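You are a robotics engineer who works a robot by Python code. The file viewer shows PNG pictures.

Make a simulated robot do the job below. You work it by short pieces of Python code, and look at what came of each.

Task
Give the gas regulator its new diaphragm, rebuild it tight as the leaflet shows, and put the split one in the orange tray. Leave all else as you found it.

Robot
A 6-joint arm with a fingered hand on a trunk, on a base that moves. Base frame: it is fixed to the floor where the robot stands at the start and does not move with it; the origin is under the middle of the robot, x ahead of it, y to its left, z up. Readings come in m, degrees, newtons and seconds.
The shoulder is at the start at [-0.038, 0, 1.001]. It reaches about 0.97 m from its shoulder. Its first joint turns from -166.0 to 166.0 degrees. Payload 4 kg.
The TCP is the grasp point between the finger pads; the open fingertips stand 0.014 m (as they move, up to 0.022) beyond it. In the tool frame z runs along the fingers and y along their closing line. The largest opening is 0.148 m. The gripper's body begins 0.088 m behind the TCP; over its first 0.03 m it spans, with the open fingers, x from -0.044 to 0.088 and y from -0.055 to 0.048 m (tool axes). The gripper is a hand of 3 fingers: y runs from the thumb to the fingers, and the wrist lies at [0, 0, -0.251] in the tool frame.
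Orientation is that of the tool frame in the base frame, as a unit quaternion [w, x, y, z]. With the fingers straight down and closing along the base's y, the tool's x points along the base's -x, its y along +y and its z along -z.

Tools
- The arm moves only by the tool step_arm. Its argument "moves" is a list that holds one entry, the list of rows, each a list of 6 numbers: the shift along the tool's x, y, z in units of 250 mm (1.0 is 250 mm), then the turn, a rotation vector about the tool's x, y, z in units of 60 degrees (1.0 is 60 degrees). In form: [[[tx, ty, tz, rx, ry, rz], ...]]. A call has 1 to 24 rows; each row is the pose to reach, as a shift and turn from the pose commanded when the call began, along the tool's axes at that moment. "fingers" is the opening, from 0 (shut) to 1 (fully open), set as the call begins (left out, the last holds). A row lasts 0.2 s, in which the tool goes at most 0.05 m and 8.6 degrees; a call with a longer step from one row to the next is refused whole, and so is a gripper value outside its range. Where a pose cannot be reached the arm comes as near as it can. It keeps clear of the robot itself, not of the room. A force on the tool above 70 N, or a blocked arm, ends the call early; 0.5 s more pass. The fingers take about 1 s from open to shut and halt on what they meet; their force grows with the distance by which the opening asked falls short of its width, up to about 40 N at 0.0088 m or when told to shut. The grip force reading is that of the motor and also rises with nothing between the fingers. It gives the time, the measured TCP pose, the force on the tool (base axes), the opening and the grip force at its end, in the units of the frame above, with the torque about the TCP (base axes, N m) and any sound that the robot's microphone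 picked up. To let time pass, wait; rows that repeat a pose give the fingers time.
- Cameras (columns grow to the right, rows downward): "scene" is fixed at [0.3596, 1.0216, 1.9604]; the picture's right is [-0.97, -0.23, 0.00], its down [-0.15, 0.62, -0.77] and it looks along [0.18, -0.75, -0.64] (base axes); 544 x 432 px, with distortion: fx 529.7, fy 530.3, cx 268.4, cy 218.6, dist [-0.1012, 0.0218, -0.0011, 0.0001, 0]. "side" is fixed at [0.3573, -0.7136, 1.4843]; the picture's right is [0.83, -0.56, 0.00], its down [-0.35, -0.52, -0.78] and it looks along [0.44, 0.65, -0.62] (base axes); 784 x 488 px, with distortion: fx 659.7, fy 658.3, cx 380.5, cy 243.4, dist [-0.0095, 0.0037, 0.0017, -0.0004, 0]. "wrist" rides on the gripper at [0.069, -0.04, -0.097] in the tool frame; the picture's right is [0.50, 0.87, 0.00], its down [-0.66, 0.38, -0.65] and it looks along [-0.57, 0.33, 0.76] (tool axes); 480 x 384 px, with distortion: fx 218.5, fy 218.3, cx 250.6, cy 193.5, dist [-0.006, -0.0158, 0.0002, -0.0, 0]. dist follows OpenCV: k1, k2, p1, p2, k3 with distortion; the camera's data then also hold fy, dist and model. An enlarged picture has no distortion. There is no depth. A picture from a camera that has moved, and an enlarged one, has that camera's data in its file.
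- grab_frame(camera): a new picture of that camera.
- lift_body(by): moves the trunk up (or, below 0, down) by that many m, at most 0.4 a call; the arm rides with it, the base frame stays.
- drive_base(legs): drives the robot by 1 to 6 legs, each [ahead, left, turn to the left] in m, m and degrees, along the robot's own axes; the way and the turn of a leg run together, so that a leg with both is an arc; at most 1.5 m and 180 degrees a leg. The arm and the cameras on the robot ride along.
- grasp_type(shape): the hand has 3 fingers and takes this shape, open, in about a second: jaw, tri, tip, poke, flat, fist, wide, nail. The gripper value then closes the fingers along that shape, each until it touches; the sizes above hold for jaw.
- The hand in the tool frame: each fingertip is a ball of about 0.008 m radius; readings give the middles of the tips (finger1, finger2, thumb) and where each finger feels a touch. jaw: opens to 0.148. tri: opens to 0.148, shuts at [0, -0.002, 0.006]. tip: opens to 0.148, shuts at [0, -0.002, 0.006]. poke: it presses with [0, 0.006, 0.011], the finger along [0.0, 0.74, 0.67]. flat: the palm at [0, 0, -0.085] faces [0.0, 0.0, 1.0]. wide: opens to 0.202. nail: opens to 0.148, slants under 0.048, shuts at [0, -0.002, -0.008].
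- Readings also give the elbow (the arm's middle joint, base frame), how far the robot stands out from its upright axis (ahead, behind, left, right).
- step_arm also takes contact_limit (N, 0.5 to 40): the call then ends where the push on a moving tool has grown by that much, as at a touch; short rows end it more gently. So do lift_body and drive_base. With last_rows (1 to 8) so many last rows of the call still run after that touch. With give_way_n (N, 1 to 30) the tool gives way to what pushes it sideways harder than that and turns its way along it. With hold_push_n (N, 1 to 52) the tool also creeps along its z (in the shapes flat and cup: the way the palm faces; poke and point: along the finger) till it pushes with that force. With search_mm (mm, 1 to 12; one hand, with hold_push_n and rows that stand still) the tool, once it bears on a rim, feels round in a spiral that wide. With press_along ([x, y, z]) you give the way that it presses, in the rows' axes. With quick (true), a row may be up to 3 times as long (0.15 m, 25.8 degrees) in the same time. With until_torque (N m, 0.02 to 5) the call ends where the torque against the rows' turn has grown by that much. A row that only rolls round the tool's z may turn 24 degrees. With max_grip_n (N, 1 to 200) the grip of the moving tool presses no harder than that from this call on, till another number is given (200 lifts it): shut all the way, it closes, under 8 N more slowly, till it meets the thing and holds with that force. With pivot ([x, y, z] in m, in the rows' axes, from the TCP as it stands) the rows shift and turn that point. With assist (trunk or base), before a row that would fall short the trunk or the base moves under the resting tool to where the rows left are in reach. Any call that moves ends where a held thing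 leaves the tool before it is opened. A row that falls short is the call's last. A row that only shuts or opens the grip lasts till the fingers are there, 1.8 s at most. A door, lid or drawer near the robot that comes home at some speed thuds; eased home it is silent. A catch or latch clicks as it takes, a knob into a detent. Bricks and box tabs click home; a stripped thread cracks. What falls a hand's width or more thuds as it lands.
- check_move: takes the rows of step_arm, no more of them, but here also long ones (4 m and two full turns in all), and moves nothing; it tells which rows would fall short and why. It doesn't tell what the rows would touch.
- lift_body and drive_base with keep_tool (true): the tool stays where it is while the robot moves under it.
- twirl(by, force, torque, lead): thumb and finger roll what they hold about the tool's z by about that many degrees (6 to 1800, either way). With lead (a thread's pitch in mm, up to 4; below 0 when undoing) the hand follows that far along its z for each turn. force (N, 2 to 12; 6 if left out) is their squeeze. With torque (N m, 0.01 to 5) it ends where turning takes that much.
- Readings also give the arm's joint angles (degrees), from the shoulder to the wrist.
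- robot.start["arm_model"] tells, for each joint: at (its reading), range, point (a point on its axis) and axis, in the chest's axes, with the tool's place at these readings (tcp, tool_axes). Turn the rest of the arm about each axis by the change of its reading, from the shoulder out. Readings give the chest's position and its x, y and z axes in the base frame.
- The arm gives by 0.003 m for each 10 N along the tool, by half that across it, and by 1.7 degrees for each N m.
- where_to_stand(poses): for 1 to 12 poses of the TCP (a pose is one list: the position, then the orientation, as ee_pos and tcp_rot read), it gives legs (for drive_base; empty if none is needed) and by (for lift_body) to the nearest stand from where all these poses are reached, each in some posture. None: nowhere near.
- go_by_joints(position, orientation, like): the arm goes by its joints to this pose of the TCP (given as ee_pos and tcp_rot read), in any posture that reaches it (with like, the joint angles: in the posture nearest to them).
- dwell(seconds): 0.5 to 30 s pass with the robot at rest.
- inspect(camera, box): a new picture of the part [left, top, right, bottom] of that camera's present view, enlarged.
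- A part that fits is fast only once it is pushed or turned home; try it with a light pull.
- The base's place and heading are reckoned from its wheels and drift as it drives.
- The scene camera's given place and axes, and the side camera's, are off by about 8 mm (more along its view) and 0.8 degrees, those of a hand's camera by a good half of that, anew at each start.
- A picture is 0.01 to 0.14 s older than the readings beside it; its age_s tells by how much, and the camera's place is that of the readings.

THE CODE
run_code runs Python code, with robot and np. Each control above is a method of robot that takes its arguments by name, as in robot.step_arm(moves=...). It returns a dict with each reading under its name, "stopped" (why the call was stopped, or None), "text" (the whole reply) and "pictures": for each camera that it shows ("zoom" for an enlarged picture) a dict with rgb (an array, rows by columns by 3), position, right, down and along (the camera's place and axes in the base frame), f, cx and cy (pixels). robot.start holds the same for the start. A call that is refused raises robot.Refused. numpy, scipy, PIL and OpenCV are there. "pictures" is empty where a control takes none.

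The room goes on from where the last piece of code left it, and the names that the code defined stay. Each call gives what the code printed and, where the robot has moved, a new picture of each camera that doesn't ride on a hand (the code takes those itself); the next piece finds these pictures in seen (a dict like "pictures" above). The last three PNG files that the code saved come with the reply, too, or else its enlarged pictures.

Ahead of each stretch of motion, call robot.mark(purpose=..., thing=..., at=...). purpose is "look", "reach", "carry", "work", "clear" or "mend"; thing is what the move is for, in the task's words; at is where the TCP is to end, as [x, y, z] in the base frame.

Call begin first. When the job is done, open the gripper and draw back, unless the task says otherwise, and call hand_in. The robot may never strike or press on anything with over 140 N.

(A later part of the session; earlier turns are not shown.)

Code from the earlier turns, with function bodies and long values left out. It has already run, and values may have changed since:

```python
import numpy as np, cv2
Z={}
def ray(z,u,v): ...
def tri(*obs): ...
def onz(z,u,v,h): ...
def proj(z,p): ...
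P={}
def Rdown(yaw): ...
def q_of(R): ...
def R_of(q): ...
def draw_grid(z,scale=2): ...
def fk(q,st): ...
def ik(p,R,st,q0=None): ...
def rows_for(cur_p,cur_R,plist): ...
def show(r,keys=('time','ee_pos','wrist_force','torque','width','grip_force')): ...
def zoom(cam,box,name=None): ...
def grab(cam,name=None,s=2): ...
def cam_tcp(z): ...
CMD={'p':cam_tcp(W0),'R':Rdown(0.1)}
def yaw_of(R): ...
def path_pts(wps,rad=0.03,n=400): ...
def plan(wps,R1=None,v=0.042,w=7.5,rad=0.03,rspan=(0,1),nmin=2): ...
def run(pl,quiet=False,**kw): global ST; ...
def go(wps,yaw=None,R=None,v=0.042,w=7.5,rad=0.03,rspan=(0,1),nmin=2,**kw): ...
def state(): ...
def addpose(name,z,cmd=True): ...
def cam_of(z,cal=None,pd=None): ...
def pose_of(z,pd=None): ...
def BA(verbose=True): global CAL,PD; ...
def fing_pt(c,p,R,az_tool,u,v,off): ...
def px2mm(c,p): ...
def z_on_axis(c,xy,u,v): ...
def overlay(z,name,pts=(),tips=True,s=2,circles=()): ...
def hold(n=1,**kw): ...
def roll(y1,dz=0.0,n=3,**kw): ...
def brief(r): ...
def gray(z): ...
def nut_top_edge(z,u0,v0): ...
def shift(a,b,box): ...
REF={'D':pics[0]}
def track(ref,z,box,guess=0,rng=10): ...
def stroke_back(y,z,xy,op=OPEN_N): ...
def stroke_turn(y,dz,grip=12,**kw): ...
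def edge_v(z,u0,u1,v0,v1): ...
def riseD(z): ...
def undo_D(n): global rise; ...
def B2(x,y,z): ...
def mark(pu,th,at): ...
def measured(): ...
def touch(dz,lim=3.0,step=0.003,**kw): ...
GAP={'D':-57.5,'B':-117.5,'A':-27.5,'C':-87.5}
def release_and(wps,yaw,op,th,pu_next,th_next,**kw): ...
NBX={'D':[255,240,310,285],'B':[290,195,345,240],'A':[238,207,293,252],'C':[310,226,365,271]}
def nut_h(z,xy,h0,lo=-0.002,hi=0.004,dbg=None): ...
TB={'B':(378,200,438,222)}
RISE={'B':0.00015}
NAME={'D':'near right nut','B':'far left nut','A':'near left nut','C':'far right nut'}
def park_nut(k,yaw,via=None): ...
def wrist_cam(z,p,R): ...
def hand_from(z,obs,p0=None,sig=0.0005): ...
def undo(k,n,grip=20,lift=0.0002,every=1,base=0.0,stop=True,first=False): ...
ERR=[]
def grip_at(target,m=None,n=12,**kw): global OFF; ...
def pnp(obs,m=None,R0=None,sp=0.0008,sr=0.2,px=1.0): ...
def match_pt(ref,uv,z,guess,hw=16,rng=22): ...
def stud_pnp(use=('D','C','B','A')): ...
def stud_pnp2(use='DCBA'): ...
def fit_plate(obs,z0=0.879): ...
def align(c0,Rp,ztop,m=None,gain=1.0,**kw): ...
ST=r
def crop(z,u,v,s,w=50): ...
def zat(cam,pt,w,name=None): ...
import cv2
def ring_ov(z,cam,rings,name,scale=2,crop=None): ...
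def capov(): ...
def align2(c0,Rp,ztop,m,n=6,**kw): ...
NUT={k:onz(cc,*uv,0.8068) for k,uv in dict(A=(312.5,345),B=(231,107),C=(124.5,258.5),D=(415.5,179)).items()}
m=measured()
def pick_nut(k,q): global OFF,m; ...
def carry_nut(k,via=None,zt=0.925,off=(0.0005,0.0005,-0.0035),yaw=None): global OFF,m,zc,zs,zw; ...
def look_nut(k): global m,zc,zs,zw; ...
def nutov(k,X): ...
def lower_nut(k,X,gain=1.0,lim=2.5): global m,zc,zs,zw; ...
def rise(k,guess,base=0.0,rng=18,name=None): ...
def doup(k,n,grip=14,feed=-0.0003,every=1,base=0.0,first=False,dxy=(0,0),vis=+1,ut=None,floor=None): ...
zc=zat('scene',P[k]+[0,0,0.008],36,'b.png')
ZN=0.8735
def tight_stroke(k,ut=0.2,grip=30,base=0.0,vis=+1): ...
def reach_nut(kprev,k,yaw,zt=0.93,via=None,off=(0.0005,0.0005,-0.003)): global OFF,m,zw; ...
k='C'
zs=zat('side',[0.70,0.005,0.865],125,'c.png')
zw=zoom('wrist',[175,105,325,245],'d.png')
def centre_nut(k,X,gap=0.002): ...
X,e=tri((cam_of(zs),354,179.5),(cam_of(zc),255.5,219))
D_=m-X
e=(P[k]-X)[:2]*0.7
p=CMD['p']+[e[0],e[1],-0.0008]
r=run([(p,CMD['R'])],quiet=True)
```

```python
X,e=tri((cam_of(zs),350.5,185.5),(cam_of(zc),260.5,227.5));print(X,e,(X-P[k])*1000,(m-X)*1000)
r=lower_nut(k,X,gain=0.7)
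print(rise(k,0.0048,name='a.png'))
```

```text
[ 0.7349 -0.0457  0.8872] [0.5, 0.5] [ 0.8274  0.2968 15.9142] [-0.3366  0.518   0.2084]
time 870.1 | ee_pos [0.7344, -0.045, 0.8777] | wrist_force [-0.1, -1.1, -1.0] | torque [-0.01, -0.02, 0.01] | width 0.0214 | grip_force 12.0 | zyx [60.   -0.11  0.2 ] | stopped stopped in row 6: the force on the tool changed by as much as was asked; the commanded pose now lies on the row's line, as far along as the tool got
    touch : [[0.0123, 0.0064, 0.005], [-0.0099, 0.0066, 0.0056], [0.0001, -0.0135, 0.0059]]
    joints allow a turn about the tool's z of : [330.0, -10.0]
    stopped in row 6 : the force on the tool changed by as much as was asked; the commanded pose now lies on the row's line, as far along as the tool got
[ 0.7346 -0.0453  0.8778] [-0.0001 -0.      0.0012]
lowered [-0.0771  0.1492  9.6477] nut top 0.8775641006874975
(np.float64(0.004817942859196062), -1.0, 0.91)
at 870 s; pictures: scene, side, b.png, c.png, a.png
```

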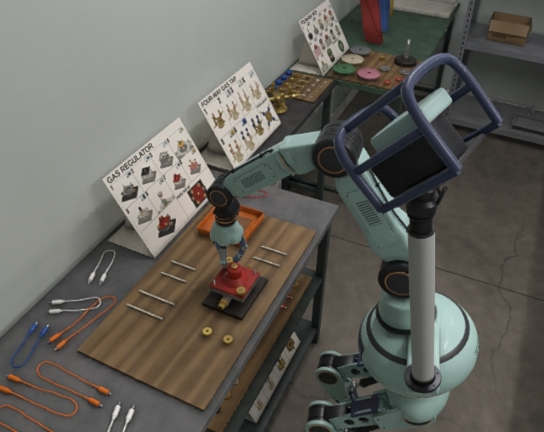

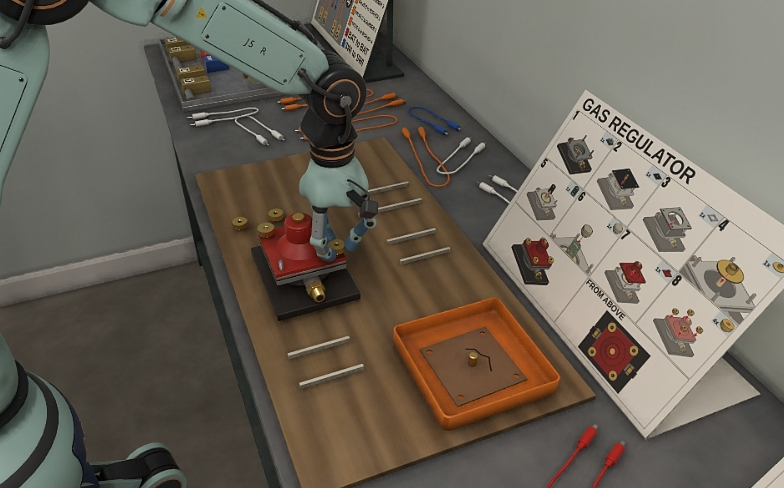

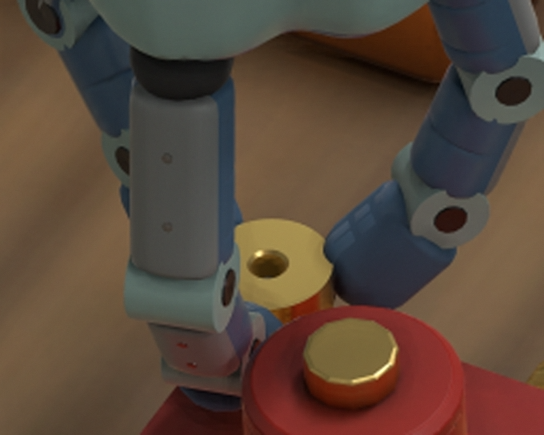

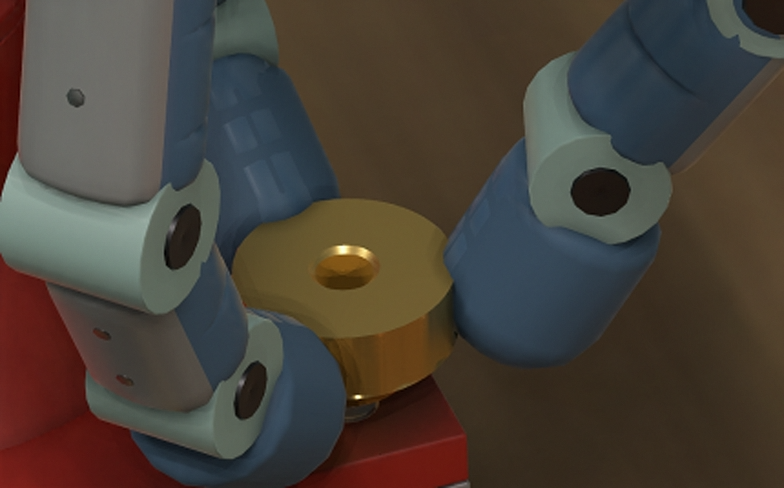

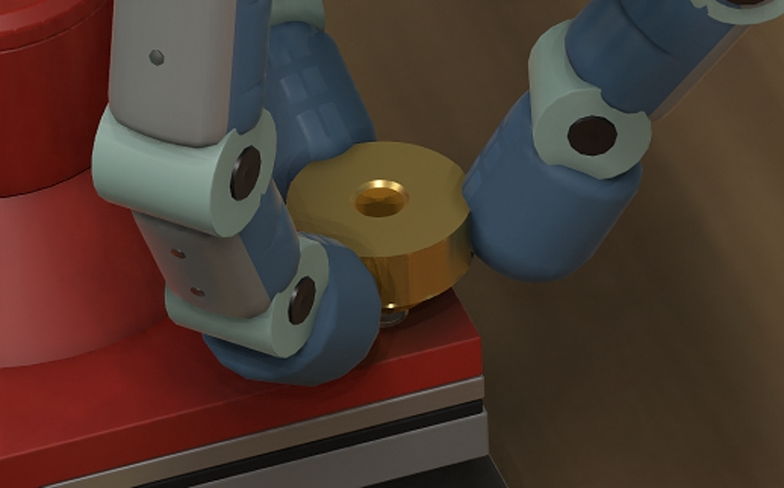

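```python
RISE[k]=0.00482;ERR.clear();OFF=m-CMD['p'];OFF[:2]=[-0.0003,0.0];print(OFF)
mark('work',NAME[k]+' (thumb nut): screw it down',np.r_[P[k][:2],ZN])
st=doup(k,4,first=True,dxy=(-0.0002,-0.0002))
if not st and RISE[k]<0.0045: st=doup(k,32,grip=16,feed=-0.00015,every=4,floor=0.0002)
print(RISE[k])
```

```text
[-0.0003  0.     -0.0018]
t 871.3 z 0.8776 F [-0.2, 0.1, -1.2] Tz 0.02 w 0.0215 g 12.8  
rise 4.63 (pred 4.68) (-1.0, 0.91) [-0.3  0.  -1.8] | t 873.9 z 0.8770 F [2.4, -2.7, 0.7] Tz 0.02 w 0.0224 g 13.8  
rise 4.49 (pred 4.50) (-1.0, 0.9) [-0.3  0.  -1.8] | t 876.6 z 0.8771 F [2.2, -3.2, 0.9] Tz 0.02 w 0.0207 g 13.7  
rise 4.35 (pred 4.36) (-1.0, 0.9) [-0.3  0.  -1.8] | t 879.3 z 0.8765 F [0.8, -1.8, 0.3] Tz 0.02 w 0.0204 g 13.1  
rise 3.75 (pred 3.81) (-1.0, 0.92) [ 0.2  0.2 -1.6] | t 890.7 z 0.8772 F [0.9, -3.7, 0.0] Tz 0.01 w 0.0217 g 16.2  
rise 3.23 (pred 3.21) (-1.0, 0.92) [ 0.3  0.4 -1. ] | t 902.9 z 0.8757 F [-0.9, 0.3, -2.6] Tz 0.04 w 0.0234 g 15.8  
rise 2.78 (pred 2.69) (-1.0, 0.93) [ 0.5  0.5 -1. ] | t 914.7 z 0.8751 F [3.6, 0.3, -0.1] Tz 0.07 w 0.0218 g 16.0  
rise 2.15 (pred 2.24) (-1.0, 0.94) [ 0.6  0.8 -1. ] | t 927.4 z 0.8742 F [1.2, 1.4, 0.4] Tz 0.04 w 0.0209 g 11.4  
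rise 1.65 (pred 1.61) (-1.0, 0.94) [ 0.6  0.8 -0.7] | t 940.4 z 0.8740 F [0.3, 0.7, -0.5] Tz 0.01 w 0.0213 g 11.1  
rise 1.06 (pred 1.11) (-1.0, 0.95) [ 0.7  0.6 -0.6] | t 953.6 z 0.8739 F [-2.5, -1.3, -0.4] Tz 0.05 w 0.0225 g 16.1  
rise 0.64 (pred 0.52) (-1.0, 0.94) [ 0.8  0.7 -0.6] | t 964.3 z 0.8726 F [-0.3, 0.2, 0.0] Tz 0.05 w 0.0228 g 11.3  
9.959101532662566e-05
at 974 s; pictures: scene, side, a.png
```

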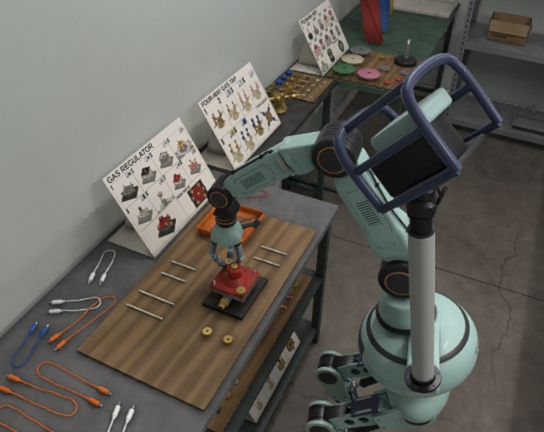

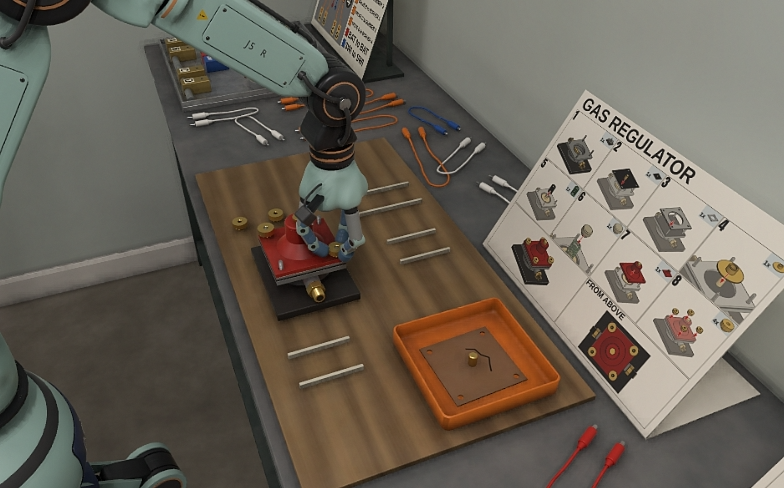

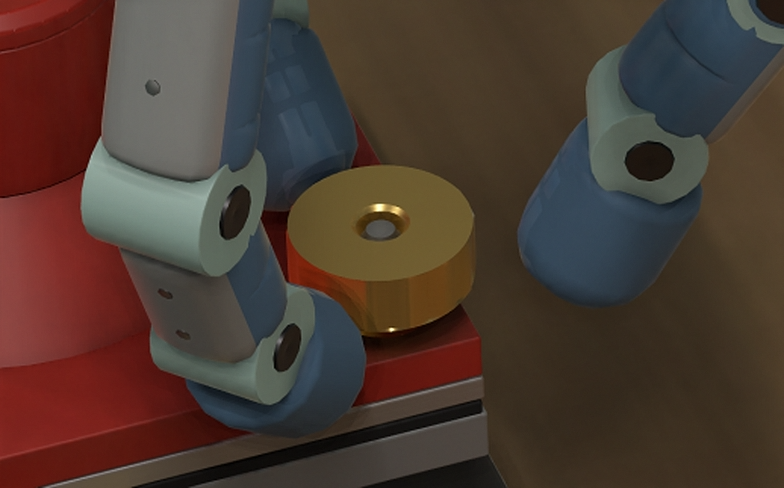

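```python
def finish(k,base=0.0,vis=+1,nmax=6):
    hi=0
    for i in range(nmax):
        r=tight_stroke(k,ut=0.22,grip=35,base=base,vis=vis)
        if r['stopped']: break
        if abs(r['torque'][2])>0.095:
            hi+=1
            if hi>=2 or abs(r['torque'][2])>0.15: break
    return r
r=finish(k)
zs=zoom('side',NBX[k],'b.png');print(rise(k,-0.0002))
```

```text
rise 0.07 (0.0, 0.93) turned 54.8 | t 977.5 z 0.8724 F [-0.3, -0.9, -0.1] Tz 0.03 w 0.0196 g 24.6   None []
rise -0.06 (-1.0, 0.94) turned 55.1 | t 981.7 z 0.8727 F [0.1, 0.2, -1.7] Tz 0.05 w 0.0223 g 31.8   None []
rise -0.20 (-1.0, 0.95) turned 55.1 | t 985.8 z 0.8732 F [2.8, -0.5, 0.1] Tz 0.10 w 0.0226 g 35.1   None []
rise -0.24 (-1.0, 0.94) turned 55.0 | t 989.2 z 0.8724 F [-3.2, 0.9, 0.0] Tz 0.02 w 0.0228 g 35.0   None []
rise -0.25 (-1.0, 0.94) turned 54.7 | t 992.6 z 0.8709 F [-7.6, -5.8, 0.4] Tz 0.06 w 0.0204 g 35.0   None []
rise -2.95 (14.0, 0.19) turned 55.1 | t 996.6 z 0.8745 F [-9.0, -1.4, 3.3] Tz 0.05 w 0.0147 g 0.0   None []
(np.float64(0.00145301963213174), 4.0, 0.21)
at 997 s; pictures: scene, side, a.png, b.png
```

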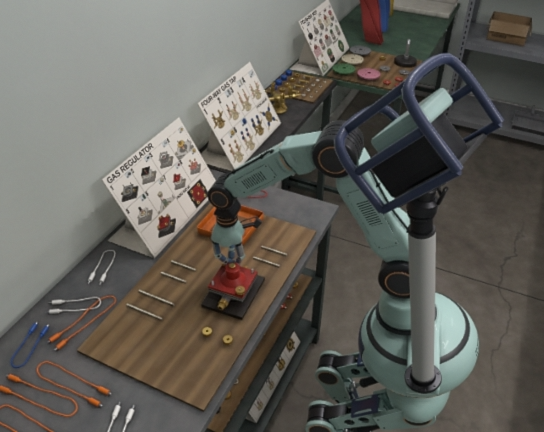

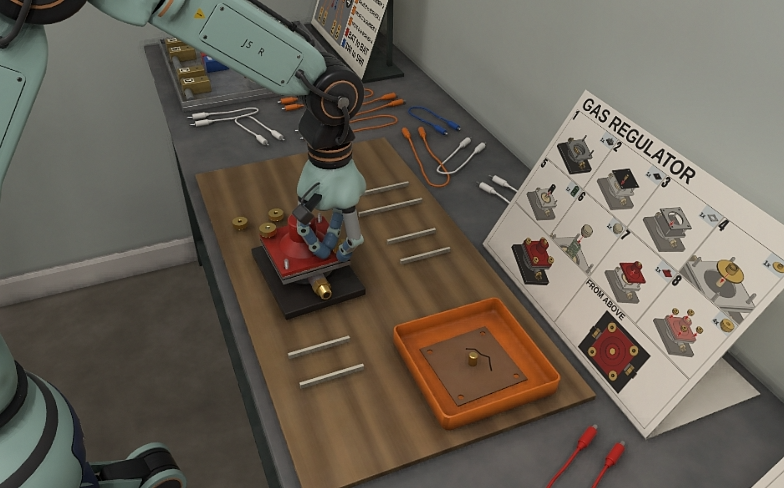

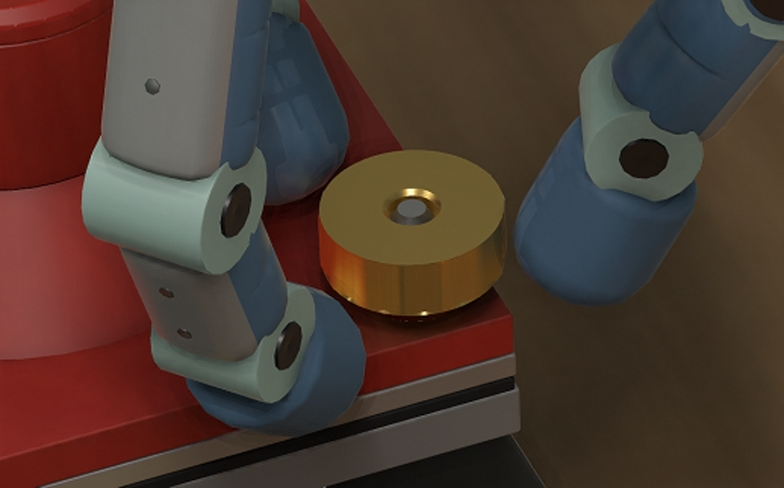

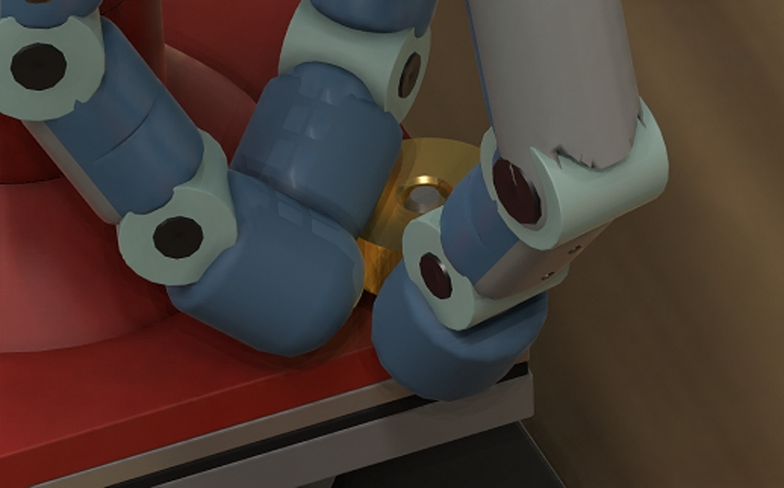

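```python
print(ST['text'])
m=measured();print(m,CMD['p'])
zw=zoom('wrist',[175,105,325,245],'a.png');zc=zat('scene',[0.71,0.0,0.865],70,'b.png');zs=zat('side',[0.71,0.0,0.855],140,'c.png')
```

```text
time: 996.6
ee_pos: [0.729, -0.0466, 0.8745]
tcp_rot: [-0.003, -0.043, 0.999, -0.001]
wrist_force: [-9.0, -1.4, 3.3]
torque: [0.0, 0.03, 0.05]
width: 0.0147
grip_force: 0.0
shape: tip
fingertips: [[0.0079, -0.0042, 0.002], [0.0035, 0.0082, -0.0006], [0.0003, -0.0158, 0.0038]]
touch: [-, [0.0026, 0.0053, 0.0023], -]
joint angles: [5.8, 15.2, 0.0, 103.8, 1.2, 50.1, -101.4]
elbow: [0.448, -0.0122, 1.3182]
joints allow a turn about the tool's z of: [270.0, -70.0]
trunk travel left (down, up): [-0.15, 0.167]
robot x, y, heading: [0.2837, -0.0001, -0.1]
stands out: [0.499, 0.316, 0.356, 0.26]
chest position: [0.215, -0.0003, 1.0073]
chest axes: [[0.9808, 0.0013, -0.1951], [-0.0013, 1.0, 0.0001], [0.1951, 0.0001, 0.9808]]
[ 0.7302 -0.0463  0.875 ] [ 0.7332 -0.0465  0.8739]
at 997 s; pictures: a.png, b.png, c.png
```

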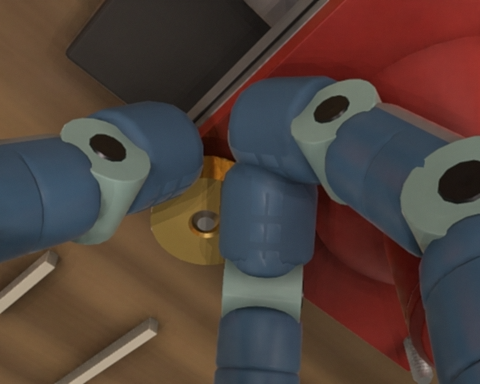

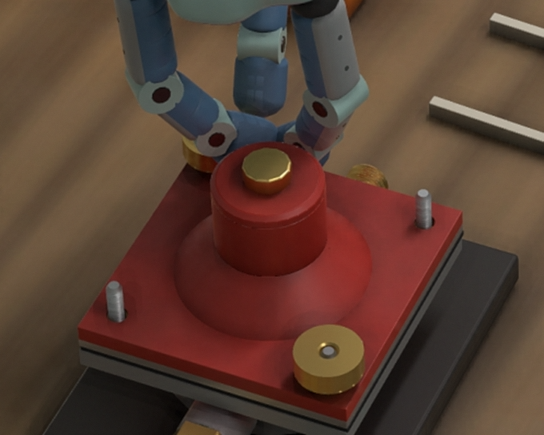

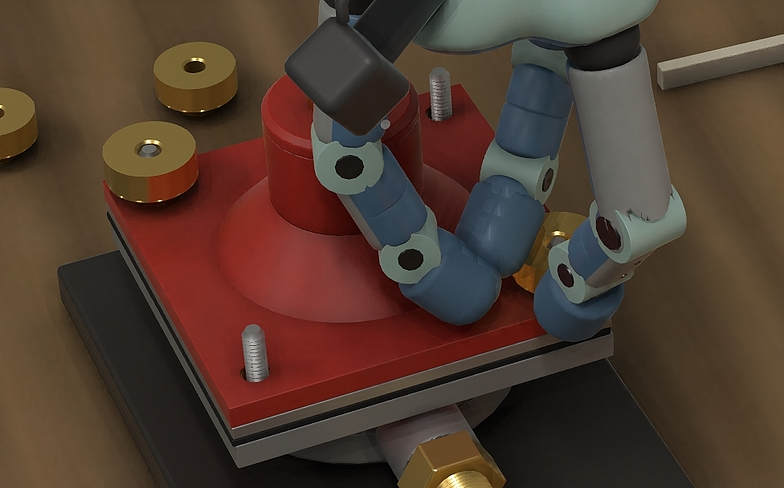

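```python
p=CMD['p'].copy();R0=CMD['R']
mark('mend','far right nut (thumb nut): free the slipped finger',p+[-0.003,0,0.03])
r=run([(p+[-0.002,0,0.0005],R0),(p+[-0.0035,0,0.003],R0),(p+[-0.004,0,0.010],R0),(p+[-0.003,0,0.022],R0)],quiet=True);print(brief(r))
k='B';OFF=np.array([0.0005,0.0005,-0.0005]);p=CMD['p'].copy();tgt=np.r_[NUT[k][:2],0.826]-OFF
mark('reach',NAME[k]+' (thumb nut)',np.r_[NUT[k][:2],0.808])
r=go([[p[0],p[1],0.955],[tgt[0],tgt[1]-0.03,0.95],[tgt[0],tgt[1],0.89],tgt],yaw=-45,rad=0.02,rspan=(0.25,0.85),fingers=0.245)
m=measured();print(m,m-CMD['p'])
zw=zoom('wrist',[175,105,325,245],'a.png');zc=zat('scene',[0.71,0.0,0.865],70,'b.png');zs=zat('side',[0.71,0.0,0.865],125,'c.png')
```

```text
t 998.0 z 0.8747 F [-3.6, -0.6, 2.6] Tz 0.03 w 0.0082 g 35.1 stopped in row 2: the held thing left the tool; the commanded pose is now the measured one 
time 1001.3 | ee_pos [0.7347, 0.1657, 0.8035] | wrist_force [-1.1, -0.2, 8.5] | torque [-0.03, 0.07, 0.02] | width 0.0362 | grip_force 0.0 | zyx [-45.28   0.     0.  ] | stopped None
    touch : [[0.0203, 0.0147, 0.0145], [-0.0205, 0.0116, 0.0158], [-0.0005, -0.0281, 0.0147]]
    joints allow a turn about the tool's z of : [190.0, -150.0]
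[0.7353 0.1648 0.8049] [ 0.0011 -0.0013 -0.0216]
at 1001 s; pictures: scene, side, a.png, b.png, c.png
```

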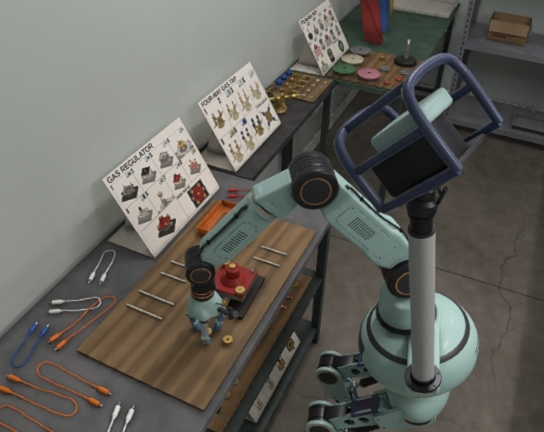

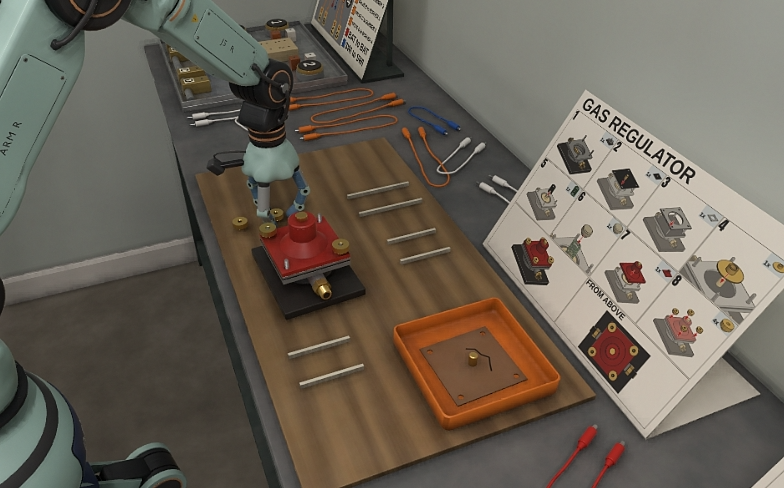

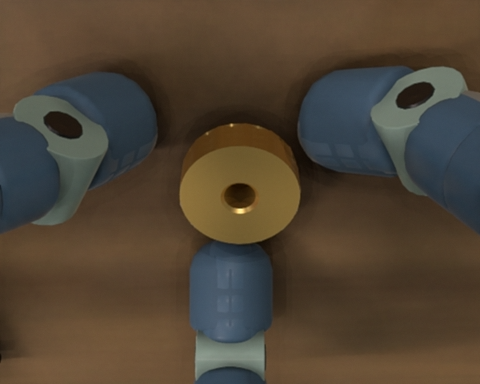

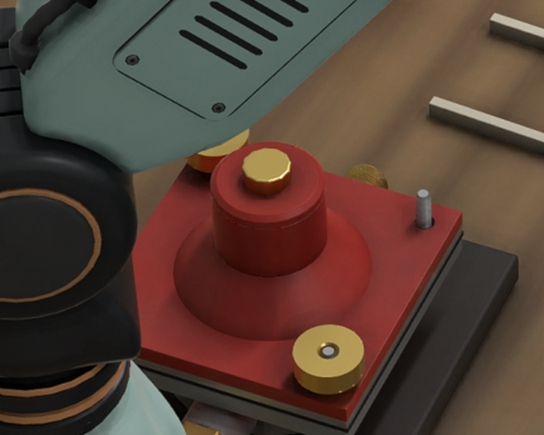

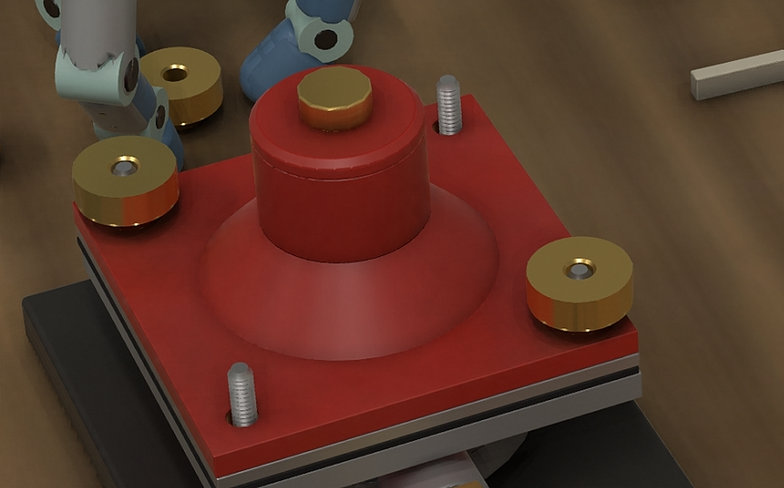

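```python
CMD['p']=CMD['p']+[0.0008,-0.0008,-0.0249];CMD['R']=Rdown(-45.28)
_run0=run
def run(pl,quiet=False,**kw):
    global ST
    while pl:
        part,pl=pl[:24],pl[24:]
        r=robot.step_arm(moves=[rows_for(CMD['p'],CMD['R'],part)],**kw);ST=r
        CMD['p'],CMD['R']=part[-1][0].copy(),part[-1][1]
        if r['stopped']:
            if 'as much as was asked' not in r['stopped']:
                CMD['p']=measured();CMD['R']=R_of(r['tcp_rot']);OFF[:]=0;show(r)
                raise RuntimeError('stopped: '+r['stopped'])
            break
    if not quiet: show(r)
    return r
zs2=zat('side',[0.70,0.005,0.865],125,'a.png');zc2=zat('scene',[0.70,0.005,0.865],70,'b.png')
def trk(ref,z,uv,guess,h=(14,8,14,22),rng=12):
    u,v=int(round(uv[0])),int(round(uv[1]));A=gray(ref)[v-h[1]:v+h[3],u-h[0]:u+h[2]]
    gu,gv=int(round(guess[0]-uv[0])),int(round(guess[1]-uv[1]))
    B=gray(z)[v+gv-h[1]-rng:v+gv+h[3]+rng,u+gu-h[0]-rng:u+gu+h[2]+rng]
    mm=cv2.matchTemplate(B,A,cv2.TM_CCOEFF_NORMED);j,i=np.unravel_index(mm.argmax(),mm.shape);f=lambda l,c,r:0.5*(l-r)/(l-2*c+r)
    return np.array(uv)+[i-rng+gu+f(*mm[j,i-1:i+2]),j-rng+gv+f(*mm[j-1:j+2,i])],mm.max()
cs,cc=cam_of(zs),cam_of(zc)
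G={kk:onz(cs,*uv,0.8712) for kk,uv in dict(A=(124.5,167.5),B=(447.5,78.5),C=(579.5,270),D=(240,366.5)).items()}
for kk in 'ABCD': print(kk,G[kk],((G[kk]-P[kk])*1000).round(1))
print(onz(cc,423,193,0.8712),onz(cc,328.5,351,0.8712))
c2=cam_of(zs2)
for kk in 'BD':
    uv,s=trk(Z['cov_s'],zs2,proj(c2,P[kk]),proj(c2,G[kk]));print(kk,onz(c2,*uv,0.8712),s)
c2=cam_of(zc2);uv,s=trk(Z['cov_c'],zc2,proj(c2,P['D']),proj(c2,G['D']),h=(10,6,10,16));print(onz(c2,*uv,0.8712),s)
```

```text
A [0.6699 0.0538 0.8712] [ 2. -2.  0.]
B [0.7551 0.0421 0.8712] [ 3.2  4.4 -0.2]
C [ 0.7424 -0.0434  0.8712] [ 8.4  2.6 -0.1]
D [ 0.6578 -0.0303  0.8712] [ 7.9 -2.  -0.1]
[ 0.6577 -0.0307  0.8712] [0.6703 0.0544 0.8712]
B [0.7555 0.0419 0.8712] 0.90962744
D [ 0.6579 -0.0306  0.8712] 0.9580256
[ 0.6579 -0.0307  0.8712] 0.96023196
at 1001 s; pictures: a.png, b.png
```

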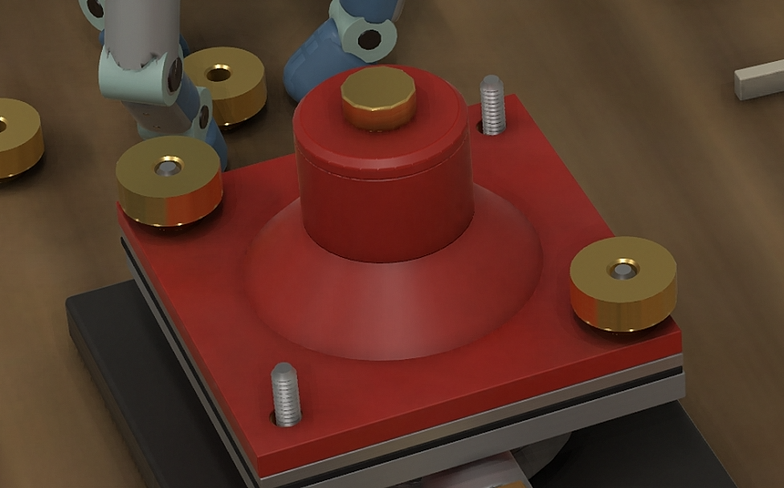

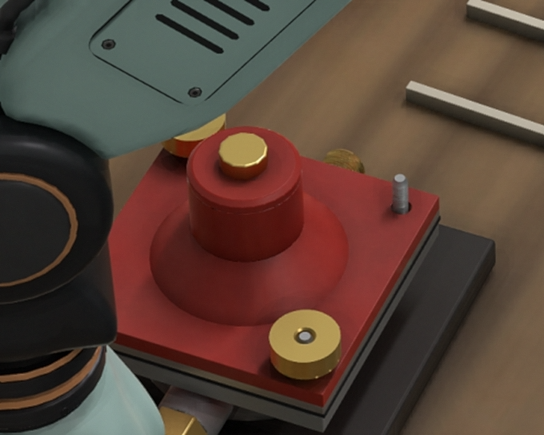

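```python
P0={kk:P[kk].copy() for kk in 'ABCD'}
for kk,xy in dict(A=(0.6702,0.0541),B=(0.7554,0.0419),C=(0.7425,-0.0434),D=(0.6579,-0.0306)).items(): P[kk]=np.r_[xy,P0[kk][2]];GAP[kk]+=4.2
wc=wrist_cam(zw,m,CMD['R']);q=onz(wc,239.5,196,0.8066);print(q,NUT[k],m,CMD['p'])
tgt=np.r_[(q[:2]+NUT[k][:2])/2,0.8082];OFF=np.array([m[0]-CMD['p'][0],m[1]-CMD['p'][1],0.0])
mark('reach',NAME[k]+' (thumb nut)',tgt)
p=CMD['p'].copy();t=tgt-OFF
r=run([(np.r_[p[:2],p[2]+0.004],CMD['R']),(t,CMD['R'])],quiet=True);print(brief(r))
m=measured();print(m,m-CMD['p'])
OFF=m-CMD['p'];p=tgt-OFF
r=run([(p,CMD['R'])]*3,fingers=0.0,max_grip_n=10)
m=measured();print(m,m-CMD['p'])
zw=zoom('wrist',[175,105,325,245],'a.png');zs=zat('side',NUT[k],60,'c.png')
```

```text
[0.7344 0.1674 0.8066] [0.7347 0.1666 0.8068] [0.7353 0.1648 0.8049] [0.735  0.1653 0.8016]
t 1002.1 z 0.8091 F [-0.1, -0.1, -0.5] Tz -0.02 w 0.0361 g 0.0  
[0.7349 0.1666 0.8093] [ 0.0007 -0.0009  0.0011]
time 1003.2 | ee_pos [0.7347, 0.1673, 0.8081] | wrist_force [1.1, -0.5, 1.0] | torque [-0.02, -0.01, -0.03] | width 0.0215 | grip_force 6.7 | zyx [-45.28   0.06  -0.15] | stopped None
    mean force : [-0.06, -0.13, 0.35]
    touch : [[0.0122, 0.0061, 0.0063], [-0.0115, 0.0065, 0.0067], [0.0001, -0.0118, 0.0062]]
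    joints allow a turn about the tool's z of : [190.0, -150.0]
[0.7345 0.1673 0.8081] [ 0.0006 -0.0006  0.001 ]
at 1003 s; pictures: scene, side, a.png, c.png
```

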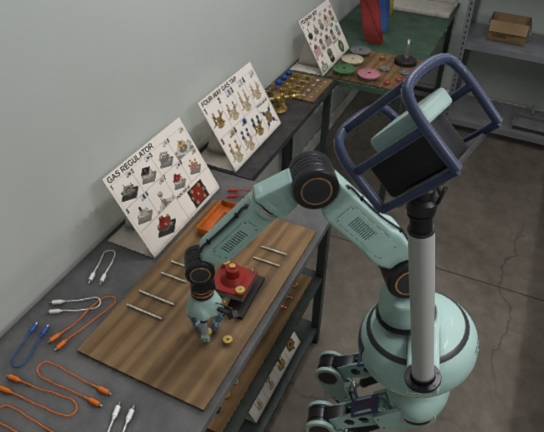

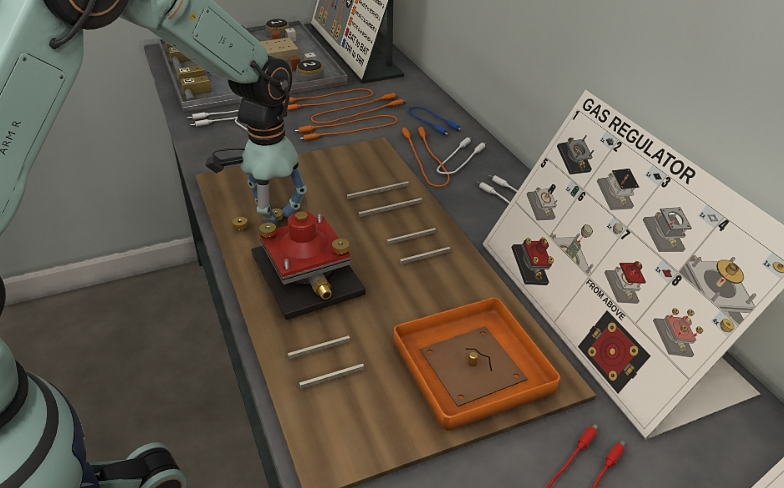

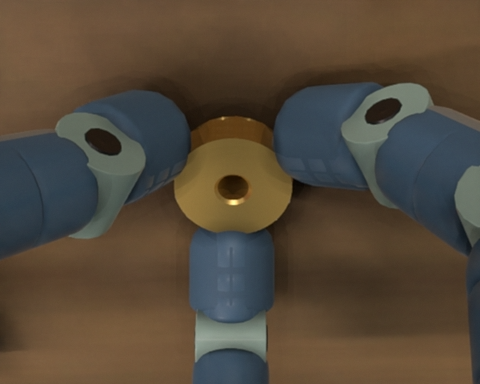

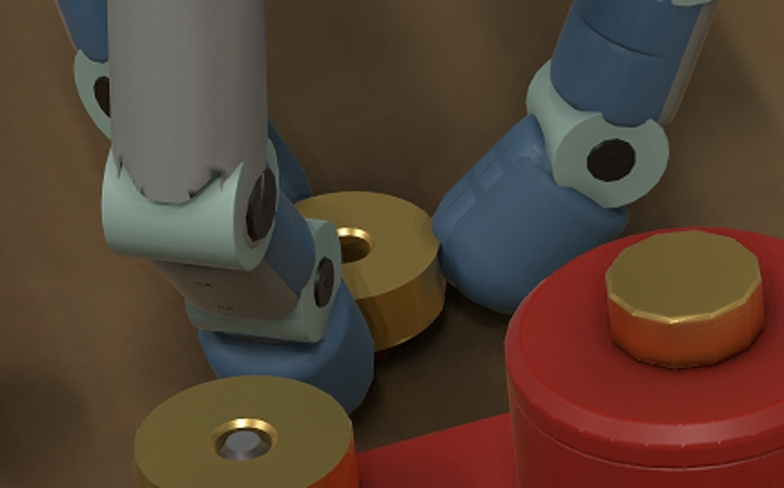

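```python
CMD['R']=R_of(ST['tcp_rot']) if False else CMD['R']
carry_nut(k,zt=0.935,off=(0.0003,0.0,0.0008))
```

```text
time 1006.2 | ee_pos [0.7574, 0.0408, 0.8942] | wrist_force [0.7, 0.2, 0.5] | torque [0.03, -0.02, -0.02] | width 0.0219 | grip_force 10.2 | zyx [-85.7   -0.23  -0.25] | stopped None
    touch : [[0.012, 0.0059, 0.0052], [-0.0114, 0.0065, 0.0042], [0.0002, -0.0127, 0.0055]]
    joints allow a turn about the tool's z of : [170.0, -170.0]
[0.7573 0.041  0.8949] [ 0.0022 -0.0009  0.0022]
at 1006 s; pictures: scene, side, a.png, b.png, c.png
```

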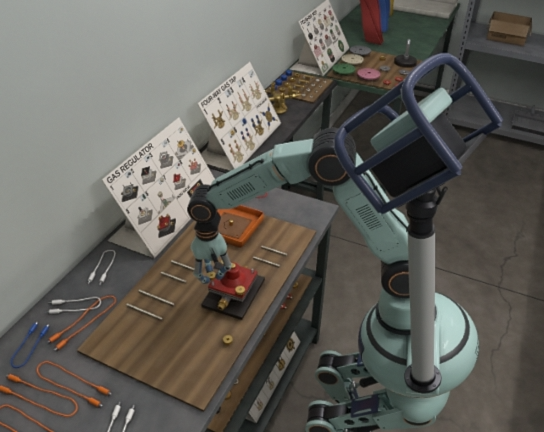

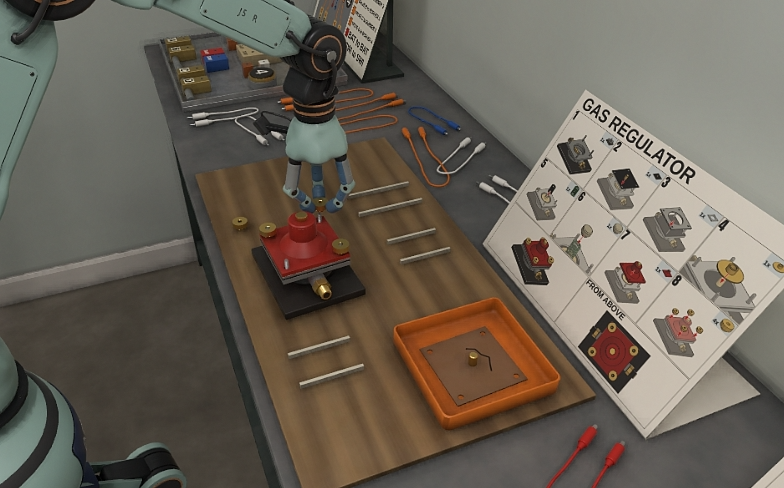

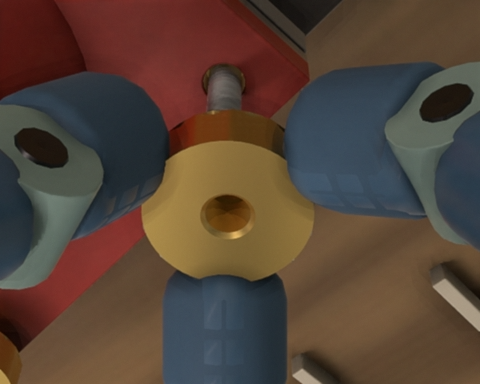

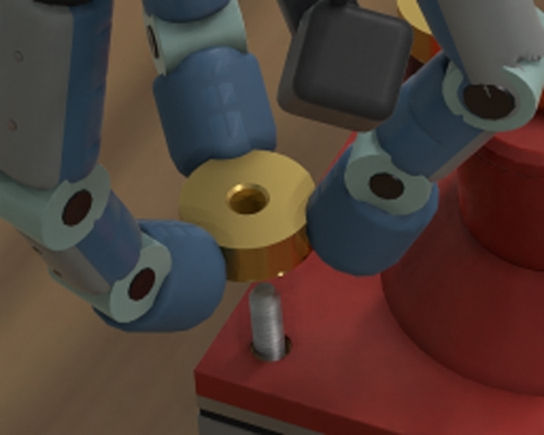

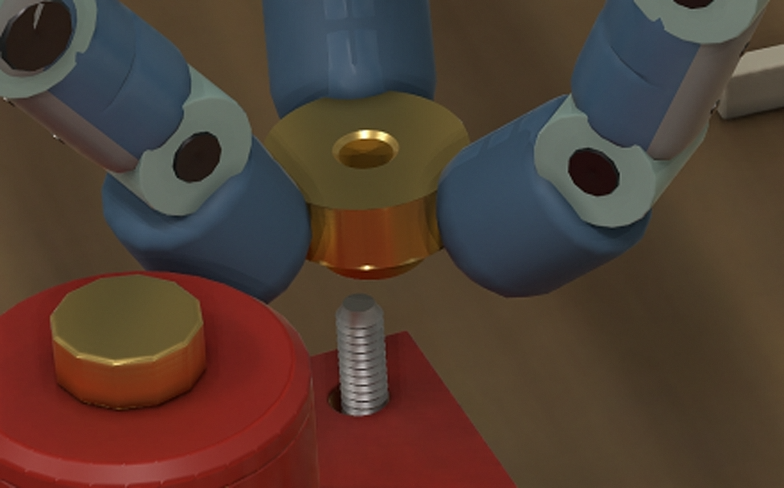

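```python
X,e=tri((cam_of(zs),365.5,149.5),(cam_of(zc),248,199));print(X,e,(X-P[k])*1000,(m-X)*1000)
print(tri((cam_of(zs),358.5,302),(cam_of(zc),264,290)),P[k])
print(onz(wrist_cam(zw,m,CMD['R']),228,216,X[2]))
nutov(k,X)
```

```text
[0.7571 0.0409 0.8944] [0.1, 0.1] [ 1.6534 -0.9968 22.9824] [0.2638 0.0775 0.4975]
(array([0.7552, 0.0419, 0.8714]), [0.1, 0.1]) [0.7554 0.0419 0.8714]
[0.7569 0.0427 0.8944]
at 1006 s; pictures: a.png, b.png
```

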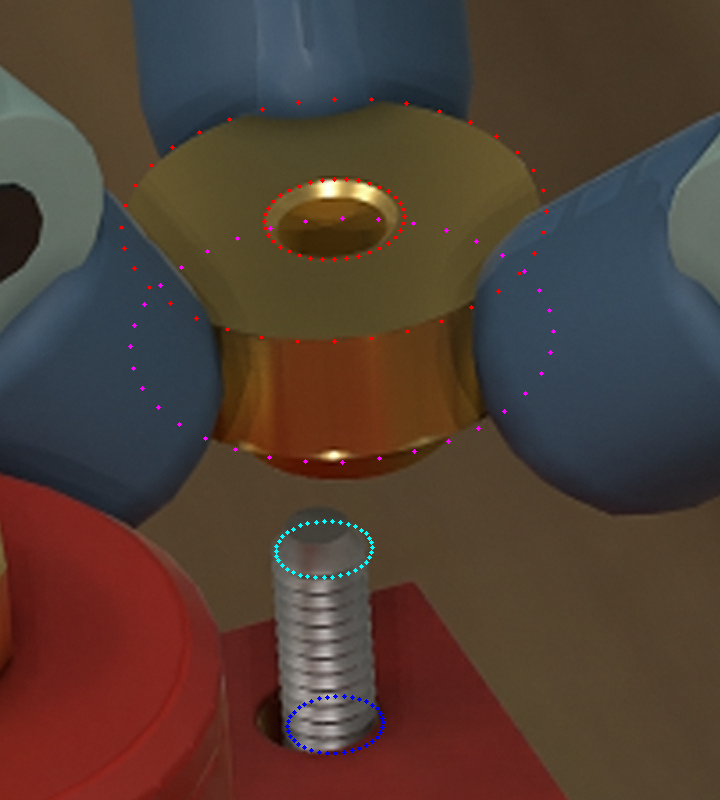

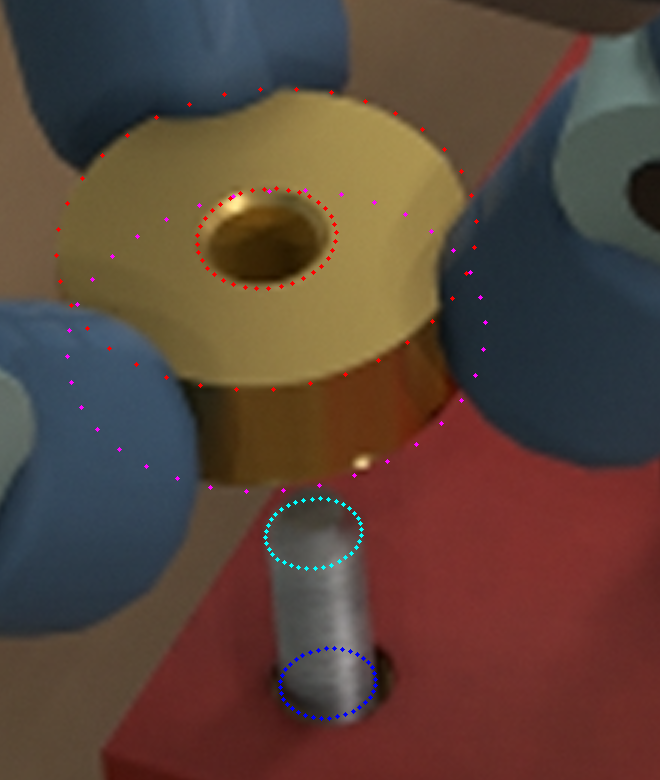

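```python
P[k][:2]=[0.7553,0.0419]
D_=m-X
centre_nut(k,X+(P[k]-X)*[0.15,0.15,0],gap=0.002);print((m-D_-P[k])*1000)
```

```text
t 1006.9 z 0.8905 F [-0.4, -0.5, -0.1] Tz -0.03 w 0.0219 g 9.7  
[0.7553 0.0415 0.8903] [ 0.0017 -0.0012  0.0028]
[-0.242  -0.4419 18.3704]
at 1007 s; pictures: scene, side, a.png, b.png, c.png
```

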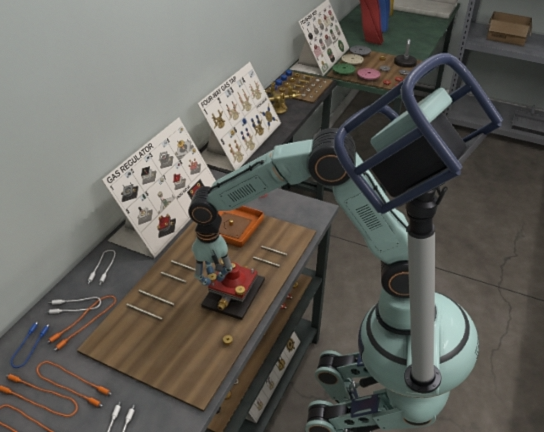

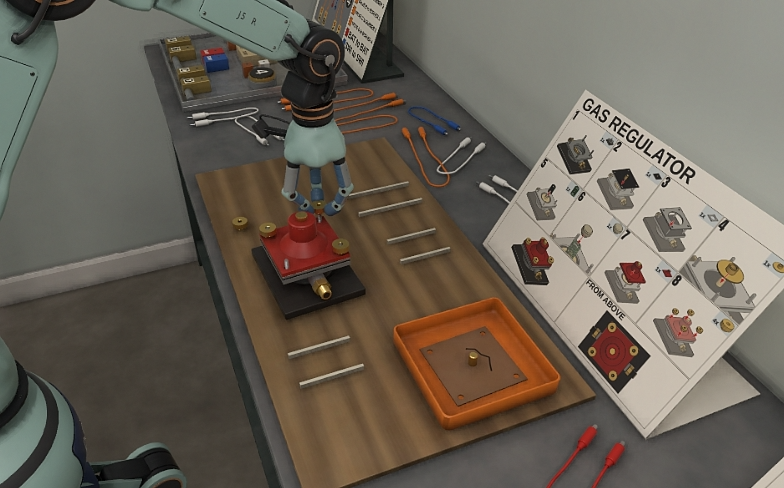

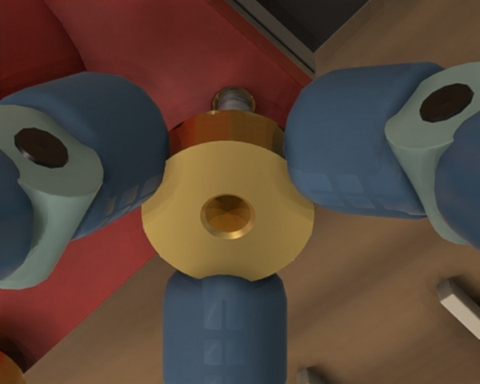

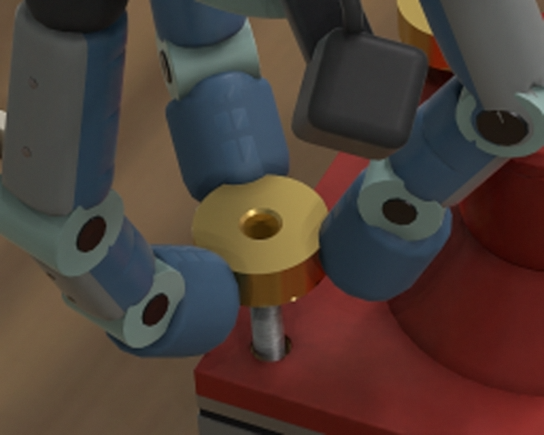

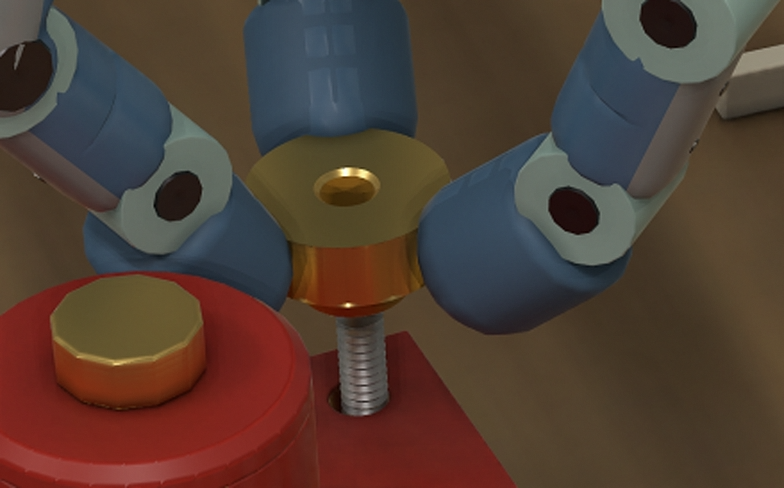

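```python
X,e=tri((cam_of(zs),346.5,187),(cam_of(zc),260.5,224));print(X,e,(X-P[k])*1000,(m-X)*1000)
r=lower_nut(k,X,gain=0.7)
def rise2(k,guess,base,rng=16,name=None):
    z=zoom('side',NBX[k],name);c=cam_of(z);sc=(proj(c,P[k]+[0,0,0.001])-proj(c,P[k]))
    sh=proj(c,P[k])-proj(c,P0[k]);x0,y0,x1,y1=TB[k];g=sh+sc*(guess-base)*1000
    uv,s=trk(REF[k],z,(x0,y0),np.array([x0,y0])+g,h=(0,0,x1-x0,y1-y0),rng=rng)
    d=uv-[x0,y0]-sh
    return base+d[1]/sc[1]/1000,round(float(d[0]-sc[0]*d[1]/sc[1]),1),round(float(s),2)
print(rise2(k,0.0048,0.00015,name='a.png'))
```

```text
[0.7546 0.0418 0.8892] [0.2, 0.2] [-0.6731 -0.077  17.8016] [ 0.6948 -0.2875  1.0662]
time 1008.1 | ee_pos [0.7559, 0.041, 0.8848] | wrist_force [-0.5, 0.0, -0.6] | torque [0.0, 0.04, -0.04] | width 0.0217 | grip_force 12.4 | zyx [-85.7   -0.23  -0.25] | stopped stopped in row 4: the force on the tool changed by as much as was asked; the commanded pose now lies on the row's line, as far along as the tool got
    touch : [[0.0121, 0.0059, 0.0047], [-0.0106, 0.0074, 0.0056], [0.0002, -0.0125, 0.0063]]
    joints allow a turn about the tool's z of : [170.0, -170.0]
    stopped in row 4 : the force on the tool changed by as much as was asked; the commanded pose now lies on the row's line, as far along as the tool got
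[0.7559 0.0416 0.8851] [ 0.0018 -0.0012  0.0123]
lowered [-0.5602 -0.0552  5.1516] nut top 0.8840583647428174
Traceback (most recent call last):
  File "code173", line 9, in <module>
    print(rise2(k,0.0048,0.00015,name='a.png'))
          ~~~~~^^^^^^^^^^^^^^^^^^^^^^^^^^^^^^^
  File "code173", line 6, in rise2
    uv,s=trk(REF[k],z,(x0,y0),np.array([x0,y0])+g,h=(0,0,x1-x0,y1-y0),rng=rng)
         ~~~^^^^^^^^^^^^^^^^^^^^^^^^^^^^^^^^^^^^^^^^^^^^^^^^^^^^^^^^^^^^^^^^^^
  File "code168", line 22, in trk
    return np.array(uv)+[i-rng+gu+f(*mm[j,i-1:i+2]),j-rng+gv+f(*mm[j-1:j+2,i])],mm.max()
                                                             ~^^^^^^^^^^^^^^^^
TypeError: trk.<locals>.<lambda>() missing 1 required positional argument: 'r'
at 1008 s; pictures: scene, side, b.png, c.png, a.png
```

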